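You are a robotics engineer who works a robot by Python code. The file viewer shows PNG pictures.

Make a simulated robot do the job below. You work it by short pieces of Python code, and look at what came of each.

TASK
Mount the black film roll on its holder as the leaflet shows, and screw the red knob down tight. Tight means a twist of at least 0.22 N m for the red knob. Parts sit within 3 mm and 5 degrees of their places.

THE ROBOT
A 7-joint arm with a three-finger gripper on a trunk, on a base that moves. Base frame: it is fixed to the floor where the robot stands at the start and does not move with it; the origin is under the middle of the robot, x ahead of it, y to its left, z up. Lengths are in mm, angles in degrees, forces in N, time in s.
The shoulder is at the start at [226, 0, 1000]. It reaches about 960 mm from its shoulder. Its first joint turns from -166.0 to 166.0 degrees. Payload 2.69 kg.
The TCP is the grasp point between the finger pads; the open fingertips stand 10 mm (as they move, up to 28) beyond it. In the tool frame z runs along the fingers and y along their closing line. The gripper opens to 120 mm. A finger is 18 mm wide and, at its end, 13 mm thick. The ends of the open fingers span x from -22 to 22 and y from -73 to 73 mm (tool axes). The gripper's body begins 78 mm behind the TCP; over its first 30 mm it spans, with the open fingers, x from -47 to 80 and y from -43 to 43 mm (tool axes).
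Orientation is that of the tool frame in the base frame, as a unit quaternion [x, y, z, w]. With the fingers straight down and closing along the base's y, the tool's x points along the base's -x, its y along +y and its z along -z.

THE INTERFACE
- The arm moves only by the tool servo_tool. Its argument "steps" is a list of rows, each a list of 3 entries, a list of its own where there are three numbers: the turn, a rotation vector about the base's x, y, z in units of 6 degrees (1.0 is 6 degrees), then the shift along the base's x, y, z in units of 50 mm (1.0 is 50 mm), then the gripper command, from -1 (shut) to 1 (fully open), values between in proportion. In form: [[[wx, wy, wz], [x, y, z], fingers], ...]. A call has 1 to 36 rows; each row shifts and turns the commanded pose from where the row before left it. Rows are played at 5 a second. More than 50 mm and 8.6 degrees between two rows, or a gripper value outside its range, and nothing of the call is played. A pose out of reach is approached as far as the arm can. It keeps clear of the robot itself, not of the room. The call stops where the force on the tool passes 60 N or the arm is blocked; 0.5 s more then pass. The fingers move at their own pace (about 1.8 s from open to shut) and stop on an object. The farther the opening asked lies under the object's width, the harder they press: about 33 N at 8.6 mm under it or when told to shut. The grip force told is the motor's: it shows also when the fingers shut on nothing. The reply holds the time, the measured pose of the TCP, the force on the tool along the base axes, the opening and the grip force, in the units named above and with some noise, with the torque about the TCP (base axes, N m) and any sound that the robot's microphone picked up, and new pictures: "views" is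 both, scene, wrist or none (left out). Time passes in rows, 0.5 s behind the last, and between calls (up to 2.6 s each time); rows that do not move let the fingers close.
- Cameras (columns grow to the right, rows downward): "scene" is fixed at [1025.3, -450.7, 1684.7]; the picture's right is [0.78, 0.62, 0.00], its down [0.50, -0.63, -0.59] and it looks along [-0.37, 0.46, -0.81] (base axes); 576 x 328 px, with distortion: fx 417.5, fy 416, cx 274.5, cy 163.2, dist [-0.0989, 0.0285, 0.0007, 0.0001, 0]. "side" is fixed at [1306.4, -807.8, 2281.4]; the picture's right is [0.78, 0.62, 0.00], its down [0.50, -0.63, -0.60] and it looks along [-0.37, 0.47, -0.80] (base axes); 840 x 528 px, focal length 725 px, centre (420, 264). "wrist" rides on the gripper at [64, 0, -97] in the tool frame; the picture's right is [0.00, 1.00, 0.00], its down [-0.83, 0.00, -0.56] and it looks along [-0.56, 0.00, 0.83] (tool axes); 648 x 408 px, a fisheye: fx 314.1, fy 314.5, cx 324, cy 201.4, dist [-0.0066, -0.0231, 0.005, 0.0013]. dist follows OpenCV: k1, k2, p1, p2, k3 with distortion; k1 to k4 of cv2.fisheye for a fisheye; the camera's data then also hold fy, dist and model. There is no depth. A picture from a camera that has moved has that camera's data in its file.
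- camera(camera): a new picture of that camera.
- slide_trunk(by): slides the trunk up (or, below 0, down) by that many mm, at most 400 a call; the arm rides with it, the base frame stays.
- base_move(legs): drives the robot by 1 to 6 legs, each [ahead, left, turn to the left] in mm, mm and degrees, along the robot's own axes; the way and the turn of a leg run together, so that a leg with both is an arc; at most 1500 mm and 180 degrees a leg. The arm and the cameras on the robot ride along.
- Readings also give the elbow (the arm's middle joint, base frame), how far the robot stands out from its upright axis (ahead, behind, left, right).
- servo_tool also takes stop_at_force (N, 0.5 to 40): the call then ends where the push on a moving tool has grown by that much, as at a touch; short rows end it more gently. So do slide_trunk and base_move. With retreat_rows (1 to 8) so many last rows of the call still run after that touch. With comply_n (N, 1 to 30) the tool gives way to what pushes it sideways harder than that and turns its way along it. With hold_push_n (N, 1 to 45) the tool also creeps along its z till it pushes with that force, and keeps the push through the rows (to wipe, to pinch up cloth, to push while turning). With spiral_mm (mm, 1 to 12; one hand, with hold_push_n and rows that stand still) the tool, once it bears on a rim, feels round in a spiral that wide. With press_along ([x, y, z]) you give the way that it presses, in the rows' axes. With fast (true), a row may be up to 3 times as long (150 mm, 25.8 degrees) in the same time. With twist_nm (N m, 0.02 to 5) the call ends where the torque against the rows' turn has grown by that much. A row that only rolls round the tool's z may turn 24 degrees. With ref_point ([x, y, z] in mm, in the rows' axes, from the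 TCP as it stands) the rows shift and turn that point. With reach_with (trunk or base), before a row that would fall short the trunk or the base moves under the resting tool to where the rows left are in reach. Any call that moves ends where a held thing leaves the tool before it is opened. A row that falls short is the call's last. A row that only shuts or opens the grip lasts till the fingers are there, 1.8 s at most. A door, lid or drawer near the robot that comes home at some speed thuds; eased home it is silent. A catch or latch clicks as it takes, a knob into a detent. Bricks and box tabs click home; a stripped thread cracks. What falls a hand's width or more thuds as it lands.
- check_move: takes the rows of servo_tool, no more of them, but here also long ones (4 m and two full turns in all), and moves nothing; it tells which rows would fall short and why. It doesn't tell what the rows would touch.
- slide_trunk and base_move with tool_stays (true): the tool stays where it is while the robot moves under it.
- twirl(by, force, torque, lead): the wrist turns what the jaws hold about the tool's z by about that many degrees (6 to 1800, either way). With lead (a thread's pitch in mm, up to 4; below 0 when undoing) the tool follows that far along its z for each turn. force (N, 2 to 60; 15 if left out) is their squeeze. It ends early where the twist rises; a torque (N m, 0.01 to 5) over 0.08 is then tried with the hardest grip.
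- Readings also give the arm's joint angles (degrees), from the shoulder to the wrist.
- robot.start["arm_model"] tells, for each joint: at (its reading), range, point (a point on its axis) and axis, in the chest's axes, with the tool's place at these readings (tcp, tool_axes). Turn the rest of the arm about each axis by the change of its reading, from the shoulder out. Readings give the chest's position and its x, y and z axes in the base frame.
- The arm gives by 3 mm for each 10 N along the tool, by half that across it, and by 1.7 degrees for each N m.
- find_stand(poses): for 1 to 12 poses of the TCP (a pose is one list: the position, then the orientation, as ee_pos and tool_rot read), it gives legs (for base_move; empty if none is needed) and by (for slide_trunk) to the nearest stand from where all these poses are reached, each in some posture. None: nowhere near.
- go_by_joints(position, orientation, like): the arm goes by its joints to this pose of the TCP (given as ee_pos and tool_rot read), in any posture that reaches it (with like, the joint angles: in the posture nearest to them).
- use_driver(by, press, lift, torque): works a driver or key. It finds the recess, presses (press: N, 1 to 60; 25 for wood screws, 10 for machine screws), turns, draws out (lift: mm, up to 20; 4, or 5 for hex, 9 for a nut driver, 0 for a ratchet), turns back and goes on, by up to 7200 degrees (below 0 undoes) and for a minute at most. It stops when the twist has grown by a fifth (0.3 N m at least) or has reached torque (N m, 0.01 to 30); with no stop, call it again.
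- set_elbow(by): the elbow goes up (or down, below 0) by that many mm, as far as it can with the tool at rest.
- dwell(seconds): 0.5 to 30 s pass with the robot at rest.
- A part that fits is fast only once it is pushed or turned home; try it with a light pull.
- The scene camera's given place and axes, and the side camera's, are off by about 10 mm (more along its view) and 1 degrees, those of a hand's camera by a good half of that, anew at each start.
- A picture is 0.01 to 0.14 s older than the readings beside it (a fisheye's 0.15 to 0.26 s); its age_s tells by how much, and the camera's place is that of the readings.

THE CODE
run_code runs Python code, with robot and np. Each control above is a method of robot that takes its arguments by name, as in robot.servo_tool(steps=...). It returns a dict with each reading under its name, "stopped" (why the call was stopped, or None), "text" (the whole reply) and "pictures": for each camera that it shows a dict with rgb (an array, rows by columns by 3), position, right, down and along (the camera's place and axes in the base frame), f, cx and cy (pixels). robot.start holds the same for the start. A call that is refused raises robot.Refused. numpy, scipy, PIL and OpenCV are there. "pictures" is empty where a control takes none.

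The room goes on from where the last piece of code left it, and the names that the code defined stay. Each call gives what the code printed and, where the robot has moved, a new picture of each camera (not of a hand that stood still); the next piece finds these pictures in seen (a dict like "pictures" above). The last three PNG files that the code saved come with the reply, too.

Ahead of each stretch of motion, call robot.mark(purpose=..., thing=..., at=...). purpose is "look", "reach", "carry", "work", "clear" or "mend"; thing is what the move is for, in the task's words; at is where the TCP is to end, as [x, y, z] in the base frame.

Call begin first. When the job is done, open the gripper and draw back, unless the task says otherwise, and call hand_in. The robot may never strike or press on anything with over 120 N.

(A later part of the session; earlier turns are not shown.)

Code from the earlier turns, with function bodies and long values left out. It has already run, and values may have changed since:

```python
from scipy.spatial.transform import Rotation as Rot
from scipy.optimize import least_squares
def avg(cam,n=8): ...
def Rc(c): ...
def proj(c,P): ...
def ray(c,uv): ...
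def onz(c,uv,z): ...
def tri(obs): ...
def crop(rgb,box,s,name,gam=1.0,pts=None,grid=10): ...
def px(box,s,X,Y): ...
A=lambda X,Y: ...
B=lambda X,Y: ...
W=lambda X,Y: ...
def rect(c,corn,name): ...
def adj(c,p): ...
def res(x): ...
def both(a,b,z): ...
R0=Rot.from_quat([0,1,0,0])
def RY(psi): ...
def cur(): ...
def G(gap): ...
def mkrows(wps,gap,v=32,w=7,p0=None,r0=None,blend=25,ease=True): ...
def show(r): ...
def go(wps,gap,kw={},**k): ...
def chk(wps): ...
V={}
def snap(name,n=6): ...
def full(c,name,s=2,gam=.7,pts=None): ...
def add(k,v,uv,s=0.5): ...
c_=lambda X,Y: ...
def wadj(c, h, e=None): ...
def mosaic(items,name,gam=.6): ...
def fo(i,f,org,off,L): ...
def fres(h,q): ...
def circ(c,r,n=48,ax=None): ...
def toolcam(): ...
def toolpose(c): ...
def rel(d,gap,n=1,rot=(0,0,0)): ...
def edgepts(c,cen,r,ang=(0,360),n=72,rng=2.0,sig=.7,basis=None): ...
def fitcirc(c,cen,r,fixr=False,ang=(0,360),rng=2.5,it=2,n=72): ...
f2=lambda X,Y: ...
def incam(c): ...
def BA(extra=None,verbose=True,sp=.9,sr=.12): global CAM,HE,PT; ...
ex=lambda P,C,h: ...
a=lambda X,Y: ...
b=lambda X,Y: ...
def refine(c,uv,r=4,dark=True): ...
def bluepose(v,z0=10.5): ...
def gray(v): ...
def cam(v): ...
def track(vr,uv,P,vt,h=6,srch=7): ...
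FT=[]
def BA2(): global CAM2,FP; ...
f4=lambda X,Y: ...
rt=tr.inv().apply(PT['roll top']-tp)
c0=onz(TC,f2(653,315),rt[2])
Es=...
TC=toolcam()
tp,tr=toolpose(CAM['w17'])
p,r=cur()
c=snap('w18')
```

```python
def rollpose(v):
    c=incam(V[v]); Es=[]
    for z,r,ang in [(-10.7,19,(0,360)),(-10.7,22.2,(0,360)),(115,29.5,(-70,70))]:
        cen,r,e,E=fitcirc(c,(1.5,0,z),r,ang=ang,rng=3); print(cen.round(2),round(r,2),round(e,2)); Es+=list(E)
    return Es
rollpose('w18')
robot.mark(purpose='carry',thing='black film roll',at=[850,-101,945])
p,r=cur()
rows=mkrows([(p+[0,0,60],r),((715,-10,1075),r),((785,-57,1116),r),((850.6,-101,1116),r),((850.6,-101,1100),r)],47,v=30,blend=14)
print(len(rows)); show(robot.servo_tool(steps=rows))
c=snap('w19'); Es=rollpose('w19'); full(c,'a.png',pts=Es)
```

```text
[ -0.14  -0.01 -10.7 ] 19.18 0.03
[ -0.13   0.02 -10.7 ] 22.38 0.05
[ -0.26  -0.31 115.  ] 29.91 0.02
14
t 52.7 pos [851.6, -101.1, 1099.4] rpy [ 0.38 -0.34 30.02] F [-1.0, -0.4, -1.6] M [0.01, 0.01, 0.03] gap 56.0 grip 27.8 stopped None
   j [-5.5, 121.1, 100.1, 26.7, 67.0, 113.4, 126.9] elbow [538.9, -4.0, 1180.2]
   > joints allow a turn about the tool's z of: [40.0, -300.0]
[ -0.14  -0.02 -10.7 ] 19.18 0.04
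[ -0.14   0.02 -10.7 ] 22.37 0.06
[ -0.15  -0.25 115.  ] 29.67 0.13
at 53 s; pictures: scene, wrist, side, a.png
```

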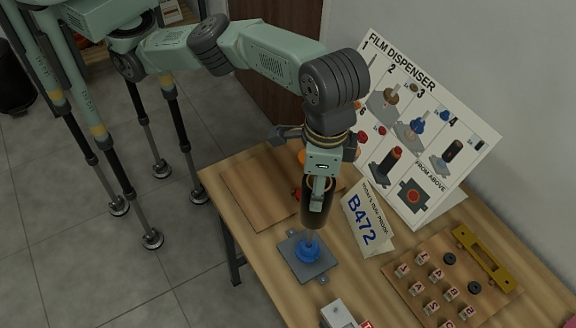

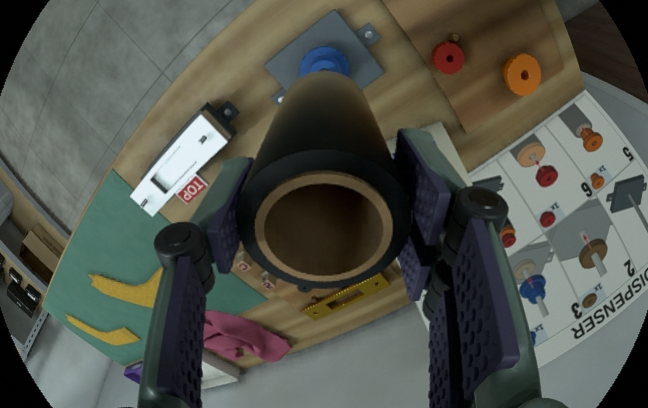

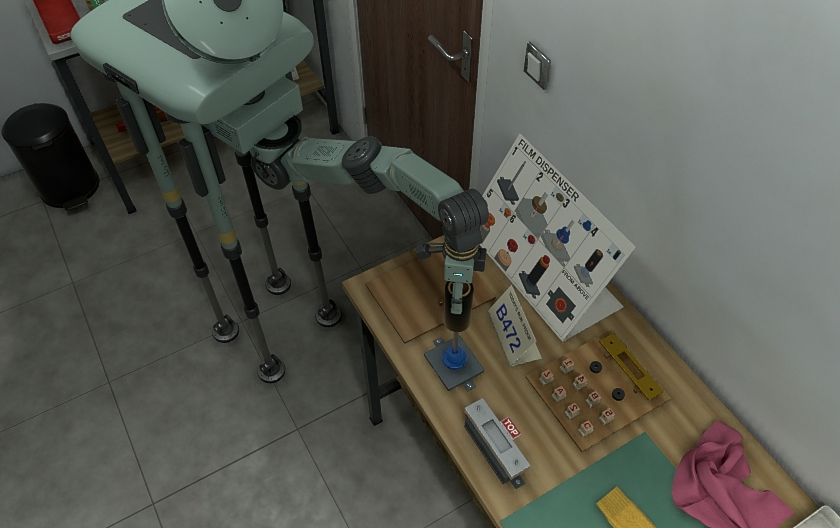

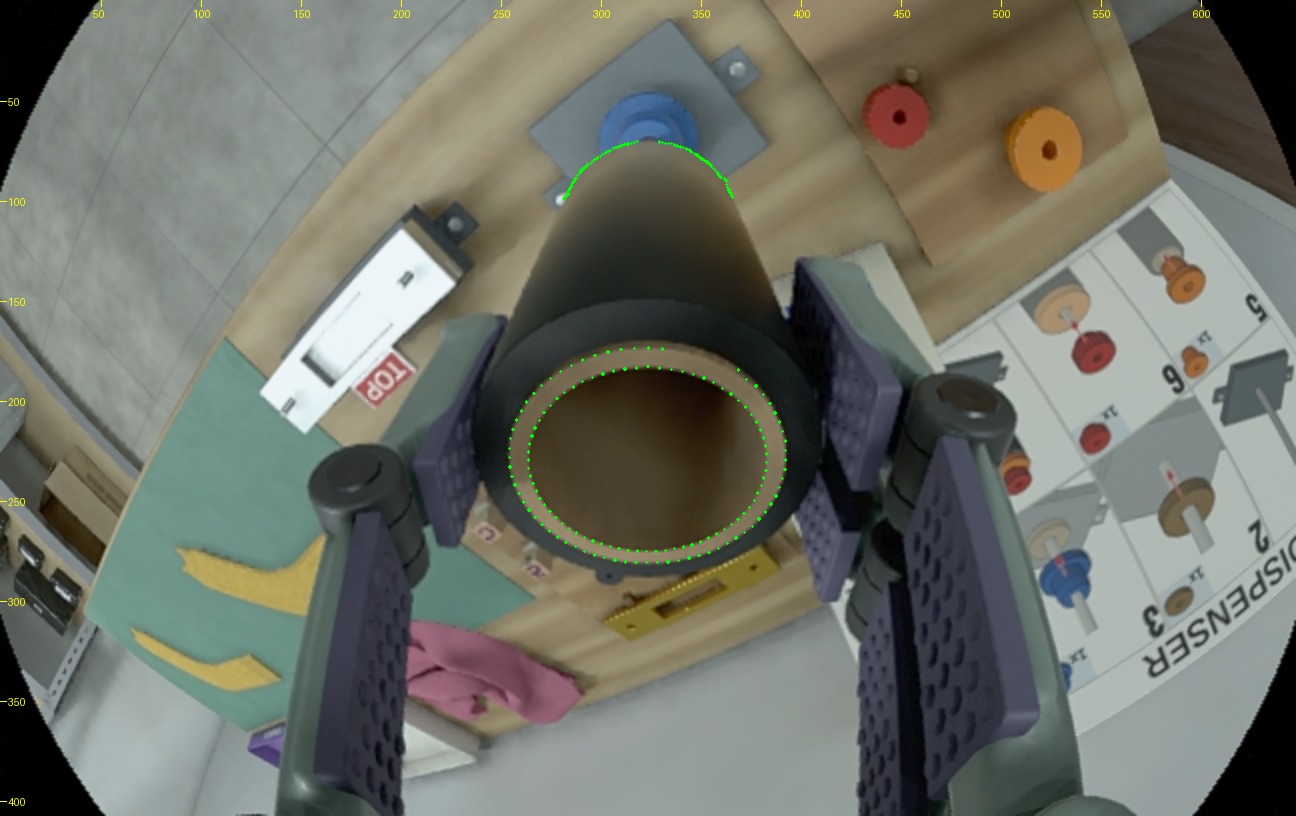

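```python
def locate(v):
    c0=wadj(V[v],HE); CAM[v]=c0
    for it in range(2):
        Ps=[];U=[]
        for (P0,ob),P in zip(FT[:-1],FP[:-1]):
            u=track('w7',ob['w7'],P,v)
            if u is not None: Ps.append(P);U.append(u)
        Ps=np.array(Ps);U=np.array(U)
        o=least_squares(lambda e:np.r_[e/[1.2,1.2,1.2,.25,.25,.25],((proj(wadj(V[v],HE,e),Ps)-U)/.3).ravel()],np.zeros(6),loss='soft_l1')
        CAM[v]=wadj(V[v],HE,o.x)
    tp,tr=toolpose(CAM[v]); print(v,len(Ps),'med',round(np.median(np.abs(o.fun))*.3,2),tp.round(1),V[v]['tcp'],(tr*R0.inv()).as_euler('xyz',degrees=True).round(2)); return tp,tr
BA2(); print(FP[-1])
for v in ('w7','w9','w10','w15','w19'):
    tp,tr=locate(v); print('   tip',tr.inv().apply(FP[-1]-tp).round(2),' at 850',tr.inv().apply(np.r_[FP[-1][:2],850]-tp).round(2),'PT tip',tr.inv().apply(PT['tip']-tp).round(2))
c=CAM['w19']; cen,r,e,E=fitcirc(c,(848,-102,829.5),28,ang=(110,310),rng=2); print(cen,r,e,tr.inv().apply(cen-tp))
```

```text
med 0.090281358527605
[ 849.18541012 -101.53475019  984.16389728]
w7 80 med 0.07 [ 850.  -101.6  993.1] [ 849.4 -100.9  991.6] [-0.39  0.25 29.84]
   tip [0.63 0.56 8.9 ]  at 850 [  0.06   1.47 143.06] PT tip [2.   0.72 8.04]
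w9 80 med 0.08 [ 850.7 -100.9  977.9] [ 851.  -101.3  978.4] [-0.52 -0.06 29.81]
   tip [ 1.67  0.14 -6.22]  at 850 [  1.81   1.36 127.94] PT tip [ 3.04  0.29 -7.08]
w10 37 med 0.13 [ 850.8 -101.1  911.3] [ 849.4 -101.5  913.2] [-0.49 -0.21 29.78]
   tip [  1.33  -0.22 -72.82]  at 850 [ 1.83  0.92 61.33] PT tip [  2.69  -0.07 -73.69]
w15 36 med 0.11 [ 849.8 -101.9  913.5] [ 849.9 -101.5  914.6] [-0.09 -0.44 30.02]
   tip [ -0.2    0.52 -70.71]  at 850 [ 0.83  0.73 63.45] PT tip [  1.16   0.69 -71.59]
w19 38 med 0.18 [ 851.7 -101.9 1101.2] [ 851.6 -101.1 1099.4] [ 0.48 -0.17 29.96]
   tip [  2.4    0.62 117.03]  at 850 [  2.81  -0.49 251.18] PT tip [  3.76   0.79 116.16]
[ 849.20515132 -102.17519514  829.5       ] 27.937432221443256 0.27212605054251426 [  3.17218799  -1.22761019 271.67731505]
at 53 s; pictures: none, as the robot has not moved
```

```python
p,r=cur(); r2=Rot.from_rotvec(np.radians([-.35,.17,0]))*r
go([(p+[-2.95,-.2,-40],r2),(p+[-2.95,-.2,-123],r2)],47,v=24,blend=8)
show(robot.servo_tool(steps=rel((0,0,-24),47,6)+rel((0,0,-16),47,9),stop_at_force=7,comply_n=2.5))
c=snap('w20'); Es=rollpose('w20'); full(c,'a.png')
```

```text
t 54.7 pos [848.5, -101.3, 976.7] rpy [ 0.2   0.3  30.02] F [-0.3, -0.1, -1.3] M [0.0, 0.02, -0.01] gap 56.0 grip 28.2 stopped None
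   j [-20.8, 115.6, 98.2, 57.3, 64.0, 97.4, 113.7] elbow [541.2, 84.5, 1151.9]
   > joints allow a turn about the tool's z of: [60.0, -290.0]
t 57.6 pos [849.6, -101.1, 947.3] rpy [ 0.2   0.3  30.02] F [1.8, 0.7, -0.4] M [0.02, -0.06, -0.01] gap 56.0 grip 27.7 stopped stopped in row 12: the force on the tool changed by as much as was asked; the commanded pose now lies on the row's line, as far along as the tool got
   j [-22.0, 113.6, 98.7, 60.4, 65.0, 94.7, 112.3] elbow [546.2, 94.3, 1140.5]
   > joints allow a turn about the tool's z of: [60.0, -290.0]
   > stopped in row 12: the force on the tool changed by as much as was asked; the commanded pose now lies on the row's line, as far along as the tool got
[  0.17  -0.04 -10.7 ] 19.27 0.02
[  0.13  -0.01 -10.7 ] 22.47 0.06
[ -1.35  -0.52 115.  ] 29.66 0.11
at 58 s; pictures: scene, wrist, side, a.png
```

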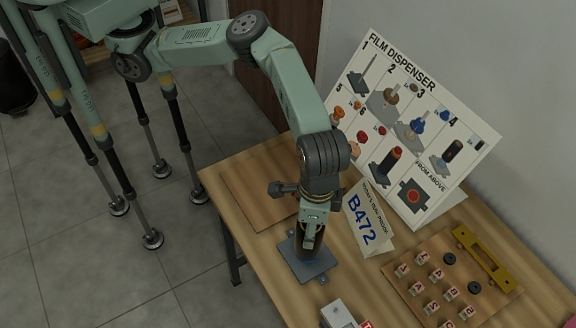

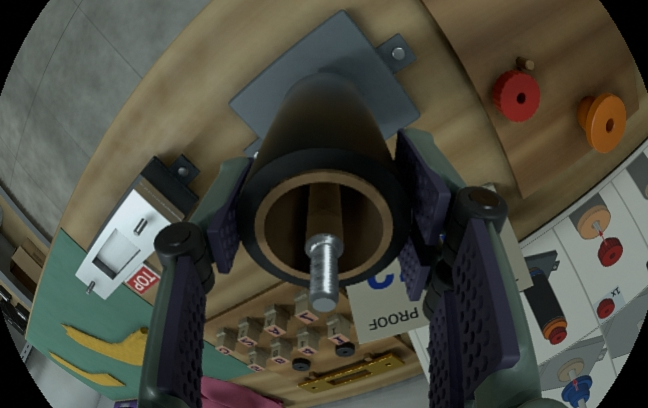

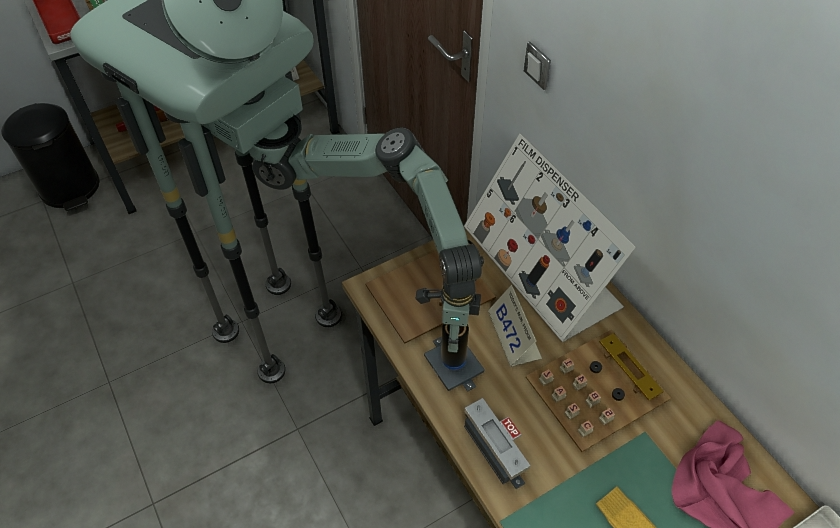

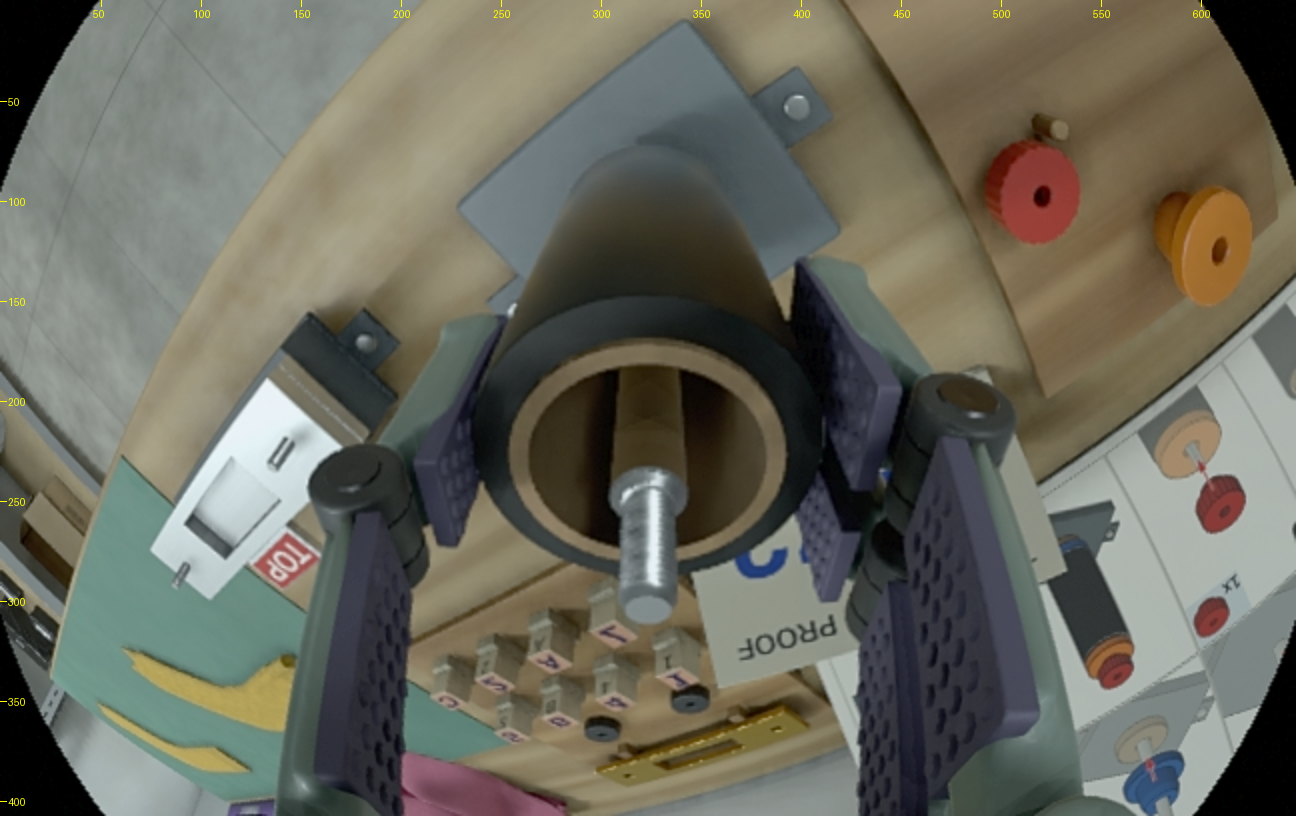

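```python
robot.mark(purpose='clear',thing='black film roll',at=[835,-92,1025])
p,r=cur()
rows=rel((0,0,0),70,3)+mkrows([(p+[0,0,52],r),(p+[-22,-6,78],r)],72,v=22,blend=12)
show(robot.servo_tool(steps=rows))
c=snap('w21'); tp,tr=locate('w21')
Es=[]
for z in (955,957):
    c0=np.array([848.7,-102.2,z])
    cen,r,e,E=fitcirc(CAM['w21'],c0,19,rng=4); print(cen.round(2),round(r,2),round(e,2)); Es=list(E)
crop(c['rgb'],(230,40,420,280),4,'a.png',.6,pts=Es)
S1={k:avg(k,6) for k in ('scene','side')}
mosaic([(S1['scene']['rgb'],(270,170,350,290),8),(S1['side']['rgb'],(415,280,495,400),8)],'b.png',.6)
```

```text
t 60.2 pos [826.6, -109.4, 1025.7] rpy [ 0.06  0.22 30.02] F [0.9, -0.3, 0.1] M [-0.01, 0.01, -0.01] gap 71.3 grip 0.1 stopped None
   j [-21.3, 119.3, 95.0, 57.8, 62.2, 101.4, 112.0] elbow [534.9, 79.4, 1171.5]
   > joints allow a turn about the tool's z of: [60.0, -280.0]
w21 74 med 0.09 [ 828.9 -108.5 1021.6] [ 826.6 -109.4 1025.7] [-0.03  0.16 29.94]
[ 849.38 -102.3   955.  ] 19.15 0.01
[ 848.39 -102.79  957.  ] 18.91 0.02
at 60 s; pictures: scene, wrist, side, a.png, b.png
```

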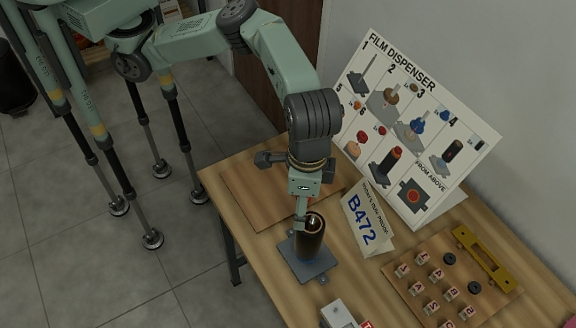

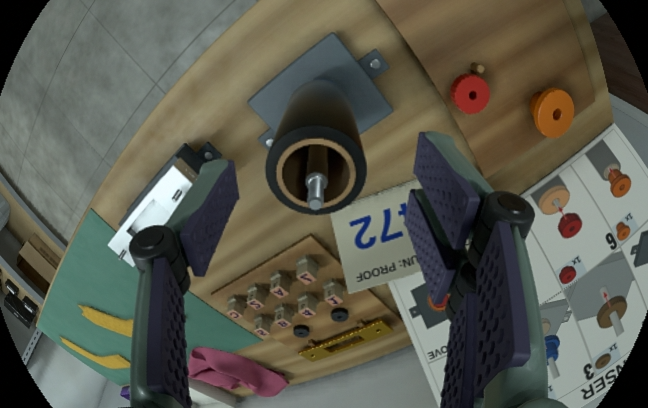

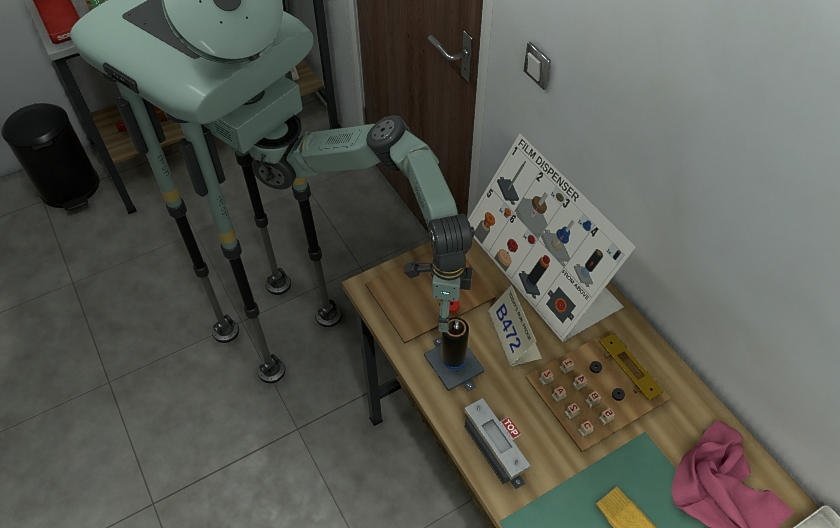

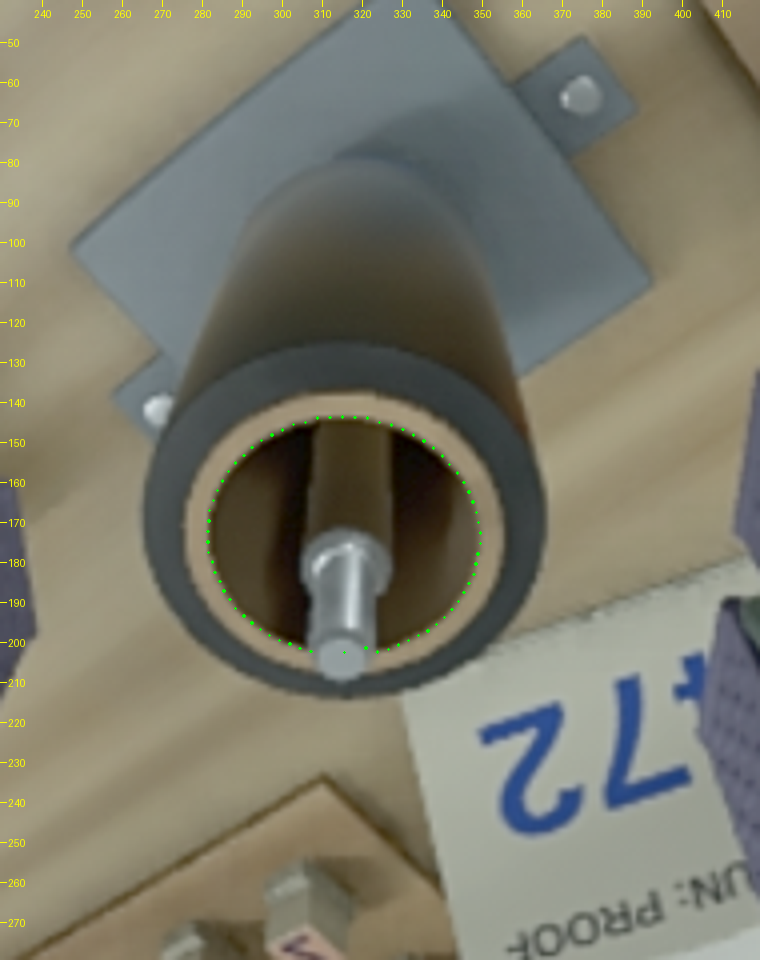

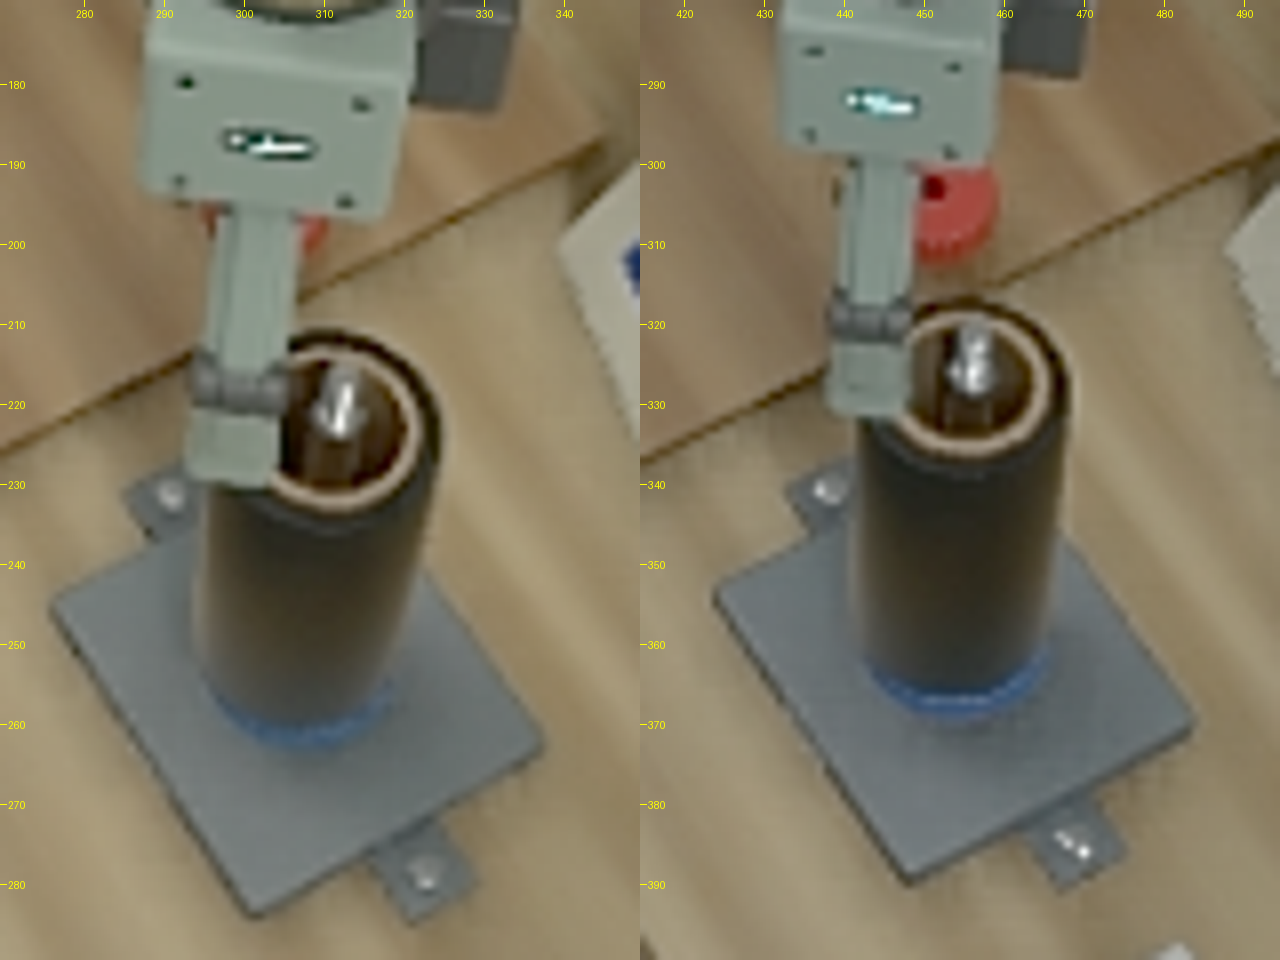

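```python
robot.mark(purpose='reach',thing='orange cone',at=[704,105,863])
p,r=cur()
go([((780,-40,1018),r),((712,92,935),r),((704.3,105.2,892),r)],70,blend=22)
c=snap('w22'); full(c,'a.png')
tp,tr=toolpose(wadj(c,HE)); ot=tr.inv().apply(PT['orange']-tp); print(ot)
```

```text
t 63.0 pos [704.5, 106.3, 892.3] rpy [-0.08  0.14 30.02] F [0.1, 0.4, 0.6] M [0.01, 0.0, -0.03] gap 69.5 grip 0.1 stopped None
   j [-65.8, 106.6, 84.5, 102.4, 72.5, 91.7, 112.3] elbow [397.1, 298.4, 1108.1]
   > joints allow a turn about the tool's z of: [60.0, -290.0]
[ 0.97550701 -0.23515834 46.63180638]
at 63 s; pictures: scene, wrist, side, a.png
```

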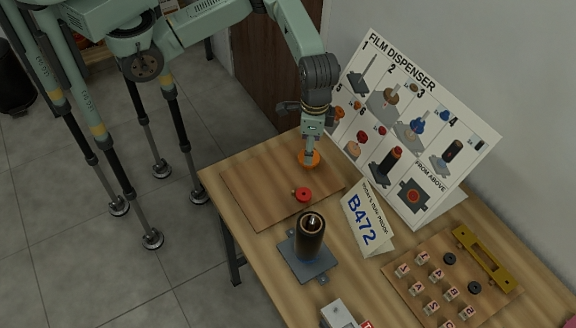

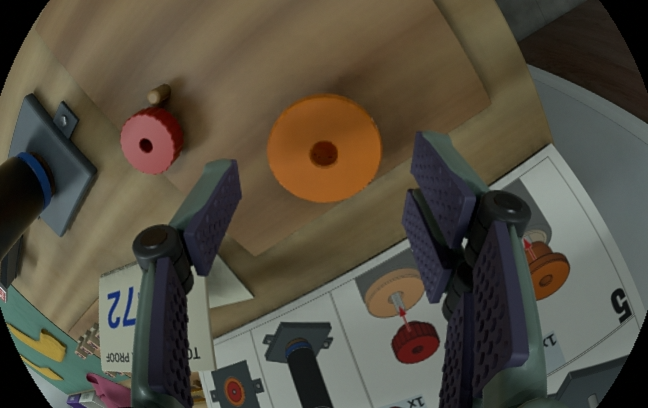

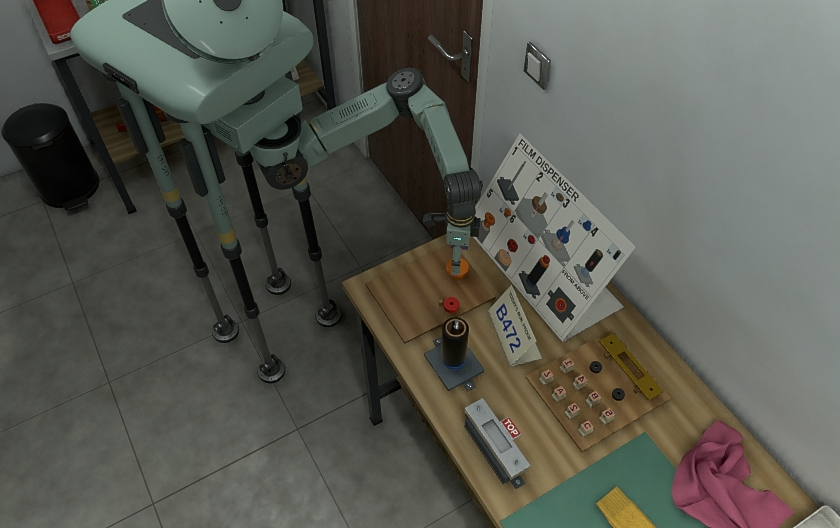

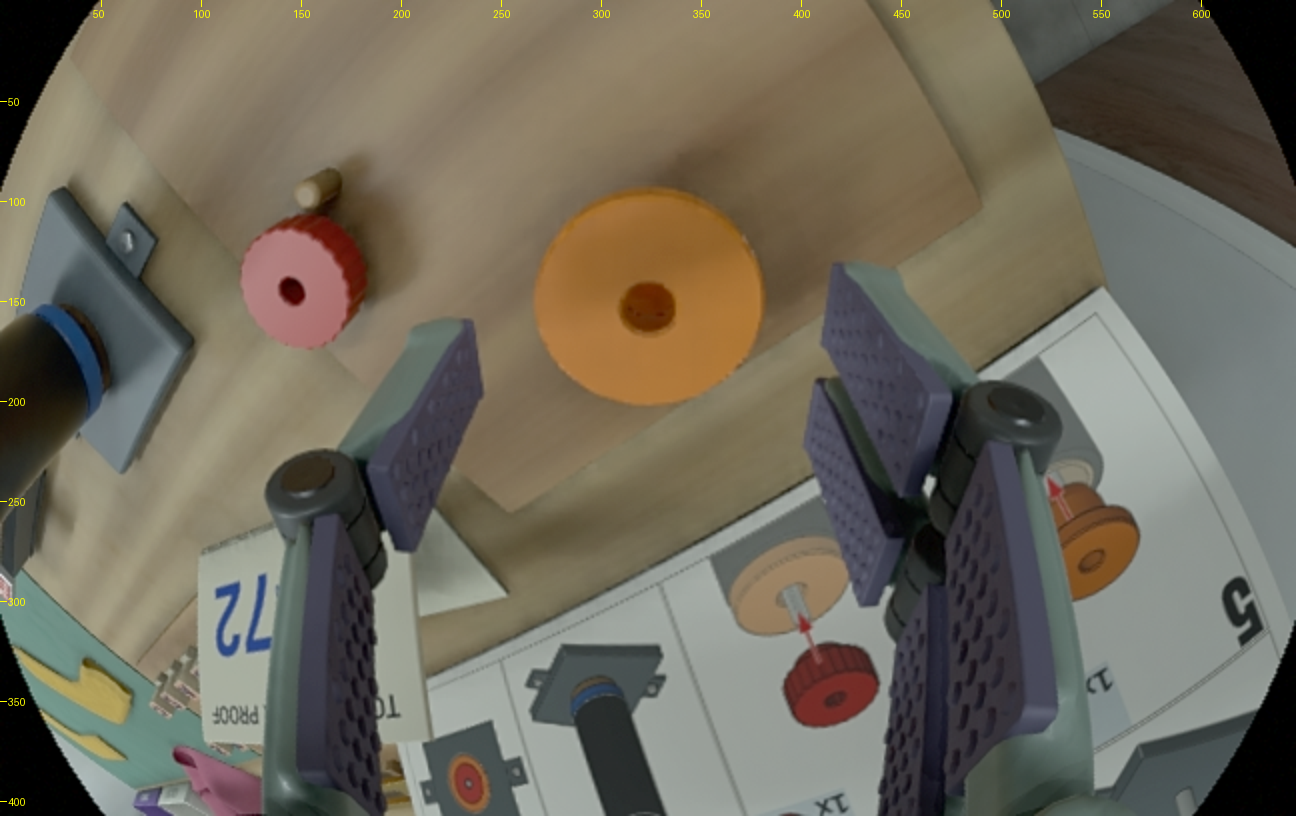

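```python
c=incam(V['w22'])
for z in (44,46):
    c0=onz(TC,f2(649,308),z); cen,r_,e,E=fitcirc(c,c0,28,ang=(80,280),rng=3); print(cen.round(2),round(r_,2),round(e,2))
crop(c['rgb'],(255,85,395,215),7,'a.png',.7,pts=E)
crop(c['rgb'],(110,75,200,185),9,'b.png',.6)
```

```text
[ 2.51 -0.2  44.  ] 26.6 0.11
[ 1.58 -0.21 46.  ] 27.0 0.1
at 63 s; pictures: a.png, b.png
```

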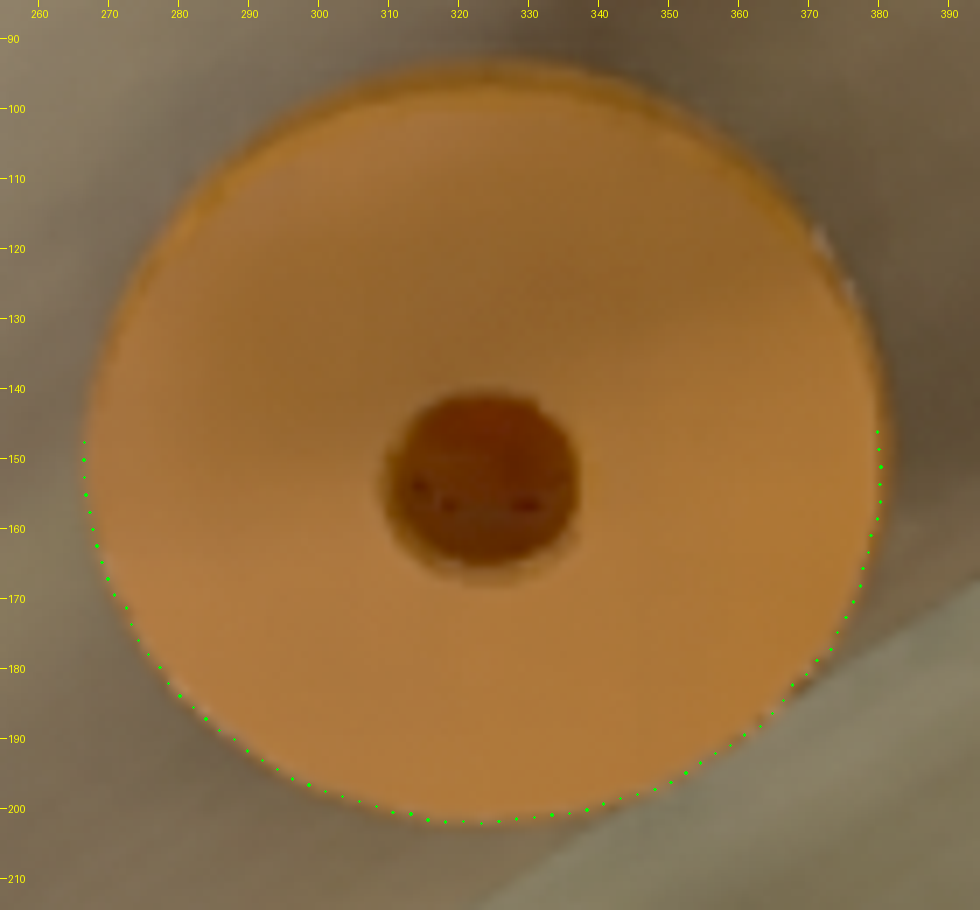

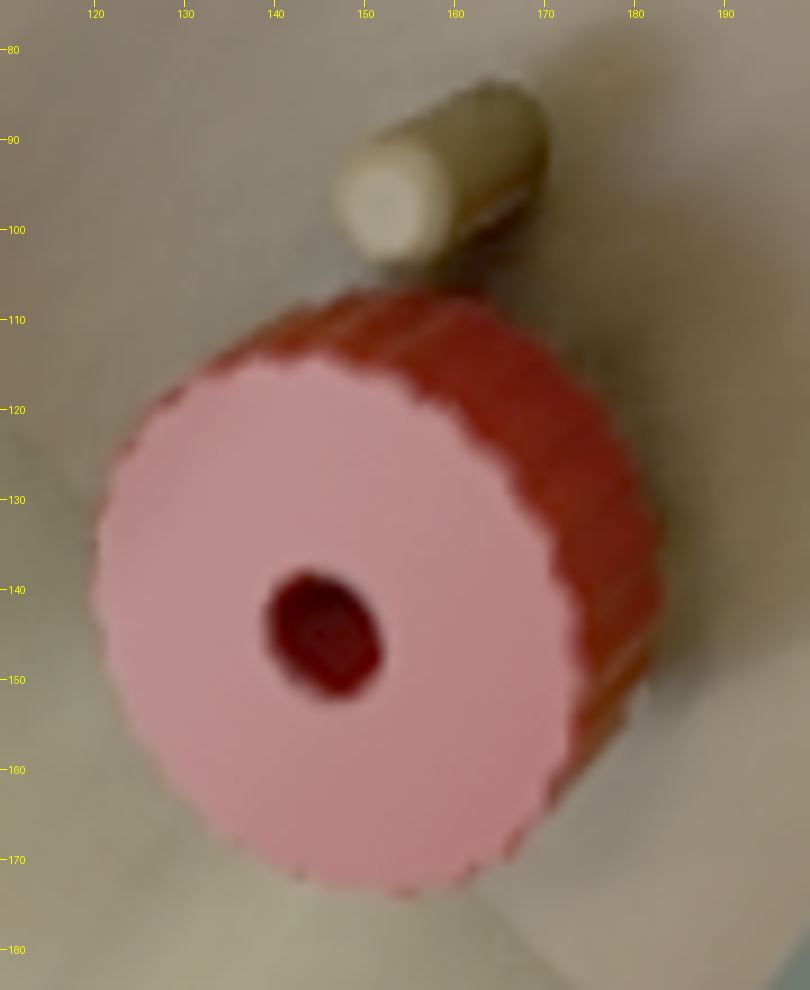

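```python
p,r=cur()
go([(p+[-.35,-.4,-29],r)],lambda s:70-4*s,v=12)
show(robot.servo_tool(steps=rel((0,0,0),47,3)))
c=snap('w23'); c=incam(c)
for z in (16,17.5,19):
    cen,r_,e,E=fitcirc(c,(1,0,z),27.2,ang=(110,250),rng=3); print(cen.round(2),round(r_,2),round(e,2))
crop(c['rgb'],(220,100,430,270),5,'a.png',.7,pts=E)
```

```text
t 64.4 pos [704.2, 106.9, 861.8] rpy [ 0.06  0.22 30.02] F [-0.5, 0.0, -0.2] M [-0.01, -0.03, 0.02] gap 66.9 grip 0.0 stopped None
   j [-65.8, 104.5, 87.1, 103.8, 75.1, 89.4, 111.6] elbow [399.8, 304.5, 1092.8]
   > joints allow a turn about the tool's z of: [60.0, -290.0]
t 65.5 pos [704.1, 106.8, 861.8] rpy [ 0.06  0.22 30.02] F [0.1, 0.5, -0.6] M [-0.02, -0.02, 0.01] gap 55.3 grip 25.9 stopped None
   j [-65.8, 104.5, 87.1, 103.8, 75.1, 89.4, 111.6] elbow [399.8, 304.5, 1092.8]
   > mean force: [-0.05, -0.18, -0.21]
   > joints allow a turn about the tool's z of: [60.0, -290.0]
[ 0.78  0.18 16.  ] 27.6 0.1
[-0.17  0.2  17.5 ] 27.97 0.09
Traceback (most recent call last):
  File "code45", line 7, in <module>
    cen,r_,e,E=fitcirc(c,(1,0,z),27.2,ang=(110,250),rng=3); print(cen.round(2),round(r_,2),round(e,2))
               ~~~~~~~^^^^^^^^^^^^^^^^^^^^^^^^^^^^^^^^^^^^
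  File "code15", line 20, in fitcirc
    E,w=edgepts(c,cen,r,ang,n,rng if k==0 else min(rng,1.75)); Q=np.array([onz(c,e,cen[2]) for e in E])[:,:2]
                                                                 ~~~~~~~~~~~~~~~~~~~~~~~~~~~~~~~~~~~~~~^^^^^^
IndexError: too many indices for array: array is 1-dimensional, but 2 were indexed
at 66 s; pictures: scene, wrist, side
```

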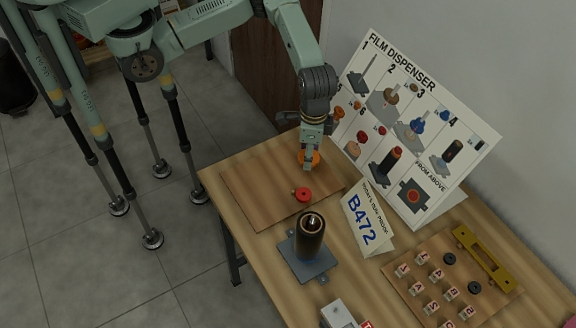

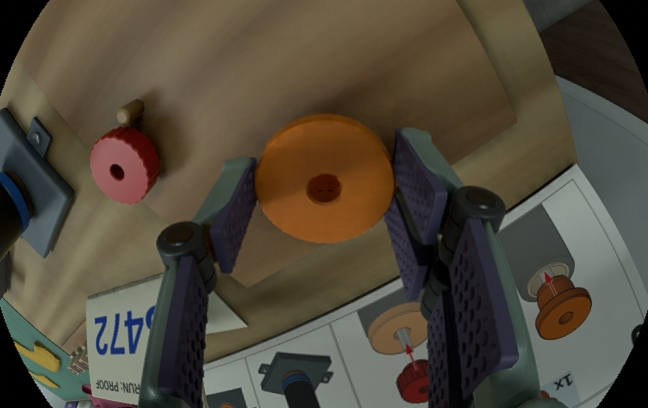

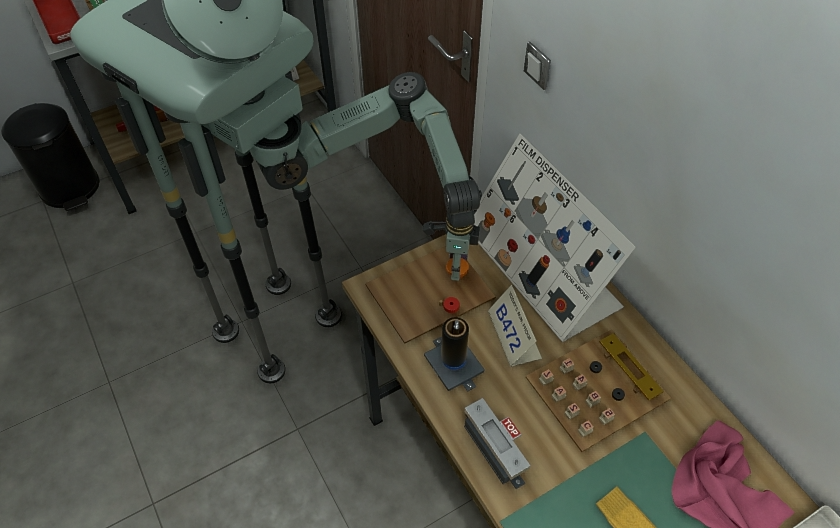

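```python
robot.mark(purpose='carry',thing='orange cone',at=[850,-102,982])
p,r=cur()
go([(p+[0,-3,60],r),((745,30,1025),r),((800,-38,1062),r),((849.5,-101.5,1062),r),((849.5,-101.5,1045),r)],47,blend=16)
c=snap('w24'); tp,tr=locate('w24'); c=incam(c)
cen,r_,e,E=fitcirc(c,(.8,.2,16),27.6,ang=(110,250),rng=3); print(cen.round(2),round(r_,2),round(e,2))
ROD=np.array([848.7,-102.4])
for z in (985,960): print(tr.inv().apply(np.r_[ROD,z]-tp).round(2))
crop(c['rgb'],(220,20,430,270),4,'a.png',.7,pts=E)
```

```text
t 68.9 pos [848.8, -101.2, 1044.7] rpy [ 0.03  0.11 30.02] F [-0.3, -0.5, -0.2] M [0.04, 0.01, 0.01] gap 55.3 grip 25.8 stopped None
   j [-16.0, 115.8, 89.2, 45.9, 71.3, 108.2, 116.9] elbow [549.6, 54.7, 1158.1]
   > joints allow a turn about the tool's z of: [50.0, -290.0]
w24 64 med 0.13 [ 849.6 -101.  1046.1] [ 848.8 -101.2 1044.7] [ 0.17  0.14 29.92]
[ 0.7   0.21 16.  ] 27.52 0.13
[ 1.29 -0.92 61.09]
[ 1.23 -0.99 86.09]
at 69 s; pictures: scene, wrist, side, a.png
```

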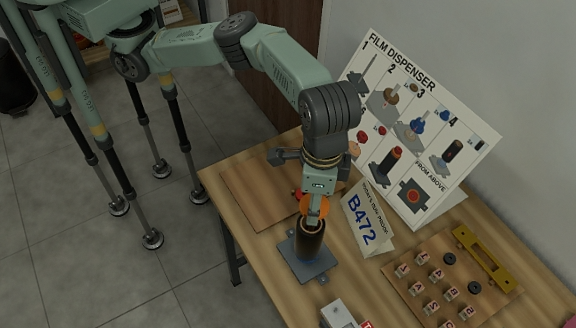

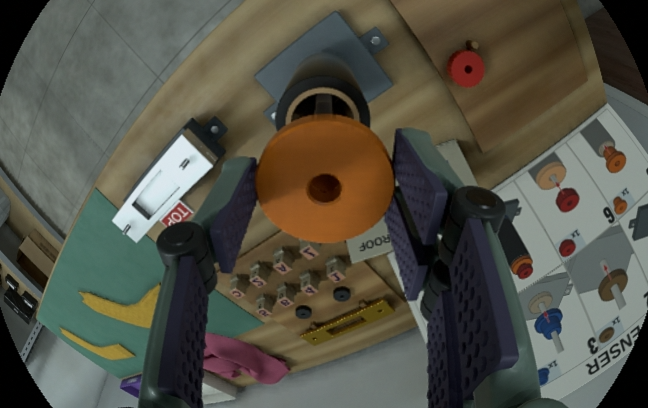

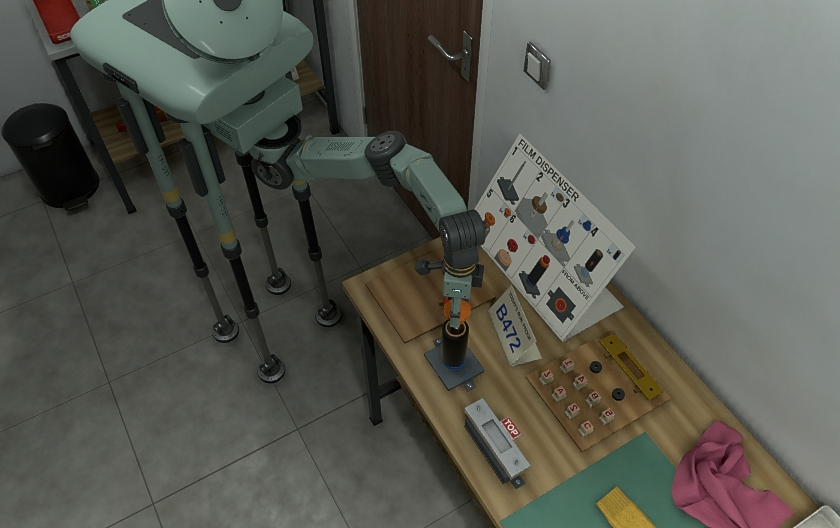

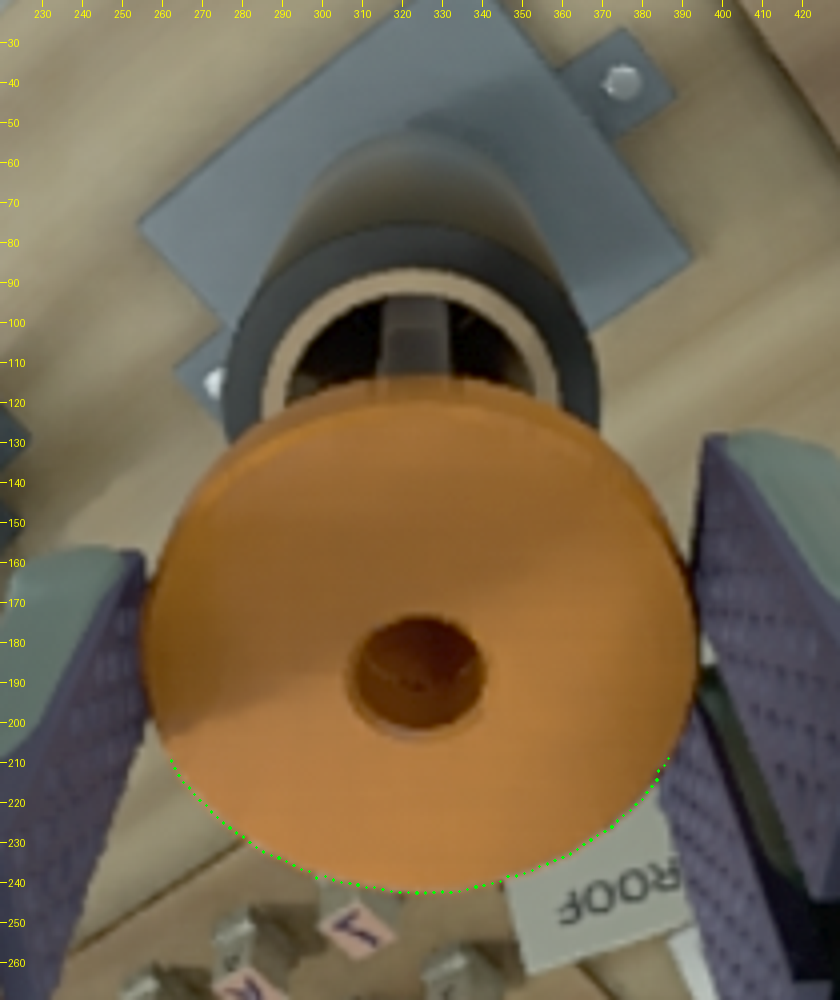

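```python
cen,r_,e,E=fitcirc(c,(1.2,-1,89.9),22.2,ang=(-85,85),rng=3); print(cen.round(2),round(r_,2),round(e,2))
r=show(robot.servo_tool(steps=rel((.2,-1.15,-4),47,1)+rel((0,0,-20),47,5),stop_at_force=6))
if not r['stopped']:
    r=show(robot.servo_tool(steps=rel((0,0,-16),47,8)+rel((0,0,-18),47,5)+rel((0,0,-11),47,7),stop_at_force=9,comply_n=2))
c=snap('w25'); tp,tr=locate('w25'); crop(c['rgb'],(220,40,430,290),4,'a.png',.7)
```

```text
[ 1.73 -1.14 89.9 ] 22.19 0.01
t 70.6 pos [850.0, -102.9, 1021.0] rpy [-0.08  0.14 30.02] F [-0.8, -0.3, -0.4] M [-0.02, -0.01, -0.01] gap 55.3 grip 25.6 stopped None
   j [-17.6, 114.1, 89.3, 49.8, 71.5, 105.9, 115.1] elbow [549.3, 66.2, 1147.7]
   > joints allow a turn about the tool's z of: [50.0, -290.0]
t 74.9 pos [850.6, -101.7, 985.3] rpy [ 0.03  0.11 30.02] F [0.7, -0.4, 2.0] M [0.01, -0.01, -0.01] gap 55.3 grip 24.9 stopped stopped in row 19: the force on the tool changed by as much as was asked; the commanded pose now lies on the row's line, as far along as the tool got
   j [-20.6, 111.6, 89.5, 56.0, 72.1, 102.3, 112.5] elbow [552.1, 86.1, 1133.6]
   > joints allow a turn about the tool's z of: [60.0, -290.0]
   > stopped in row 19: the force on the tool changed by as much as was asked; the commanded pose now lies on the row's line, as far along as the tool got
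w25 75 med 0.1 [ 849.8 -102.2  983.4] [ 850.6 -101.7  985.3] [-0.07  0.01 29.98]
at 75 s; pictures: scene, wrist, side, a.png
```

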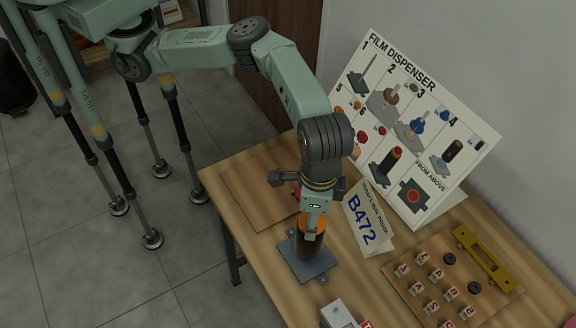

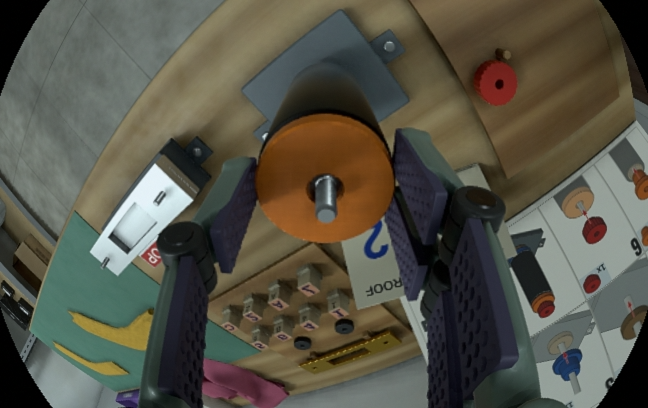

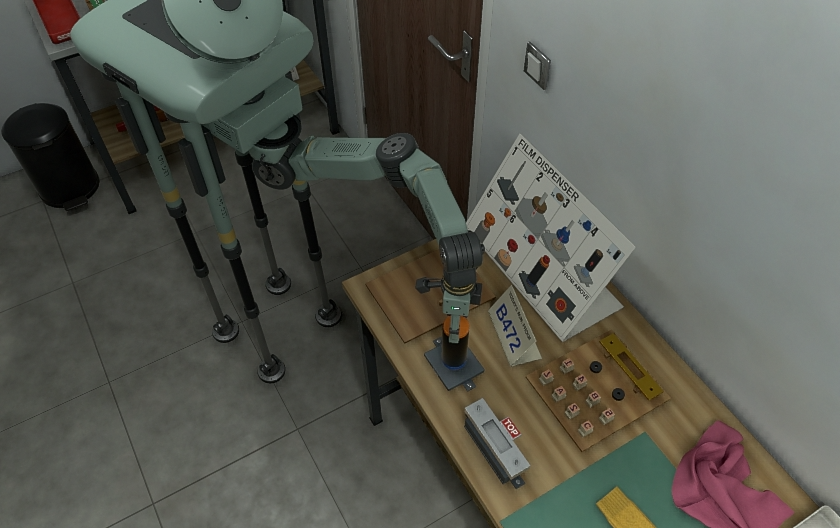

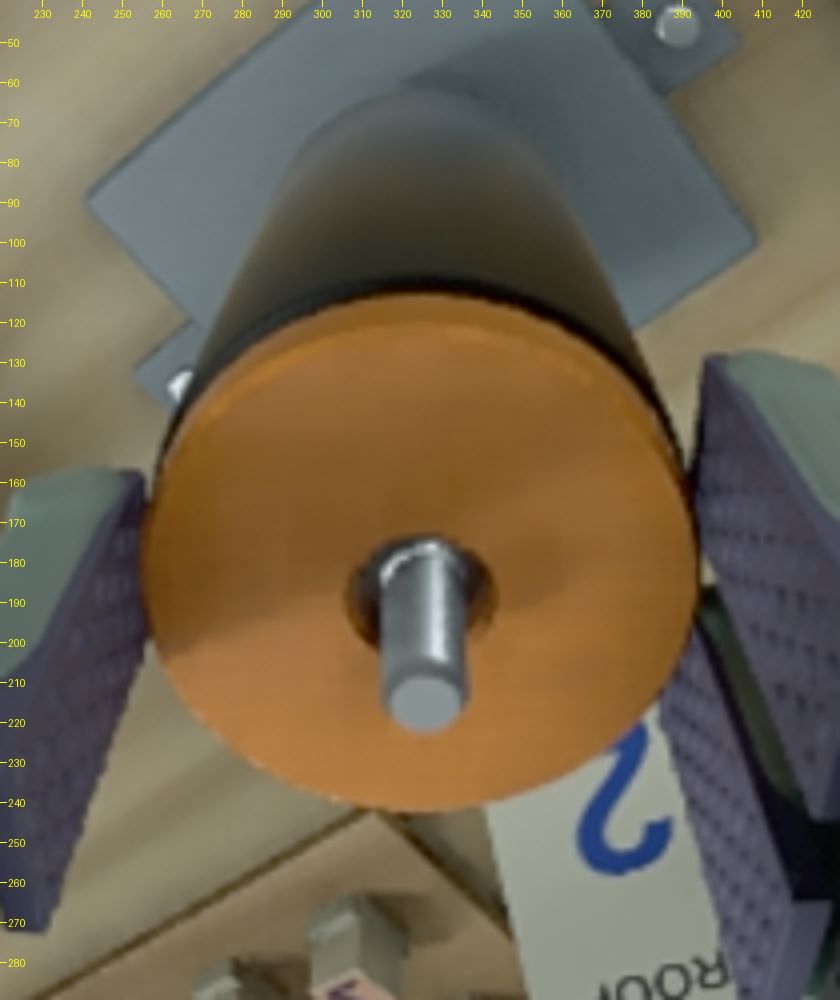

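```python
robot.mark(purpose='clear',thing='orange cone',at=[840,-95,1028])
p,r=cur()
rows=rel((0,0,0),68,3)+mkrows([(p+[0,0,26],r),(p+[-22,-6,44],r)],68,v=18,blend=10)
show(robot.servo_tool(steps=rows))
c=snap('w26'); tp,tr=locate('w26')
for z in (965,967):
    cen,r_,e,E=fitcirc(CAM['w26'],np.r_[ROD,z],27.5,ang=(-40,100),rng=3); print(cen.round(2),round(r_,2),round(e,2))
crop(c['rgb'],(230,60,420,280),4,'a.png',.6,pts=E)
crop(V['w15']['rgb'],(295,315,355,408),10,'b.png',.8)
```

```text
t 77.4 pos [829.4, -108.2, 1029.2] rpy [ 0.11 -0.03 30.02] F [0.4, 0.4, -0.2] M [0.02, 0.01, -0.03] gap 67.9 grip 0.0 stopped None
   j [-21.1, 115.2, 87.1, 57.0, 69.9, 105.6, 110.6] elbow [539.6, 83.9, 1154.0]
   > joints allow a turn about the tool's z of: [60.0, -280.0]
w26 71 med 0.1 [ 828.3 -109.  1026.5] [ 829.4 -108.2 1029.2] [-0.11 -0.06 29.91]
[ 849.66 -102.01  965.  ] 28.45 0.03
[ 848.56 -102.55  967.  ] 28.13 0.02
at 77 s; pictures: scene, wrist, side, a.png, b.png
```

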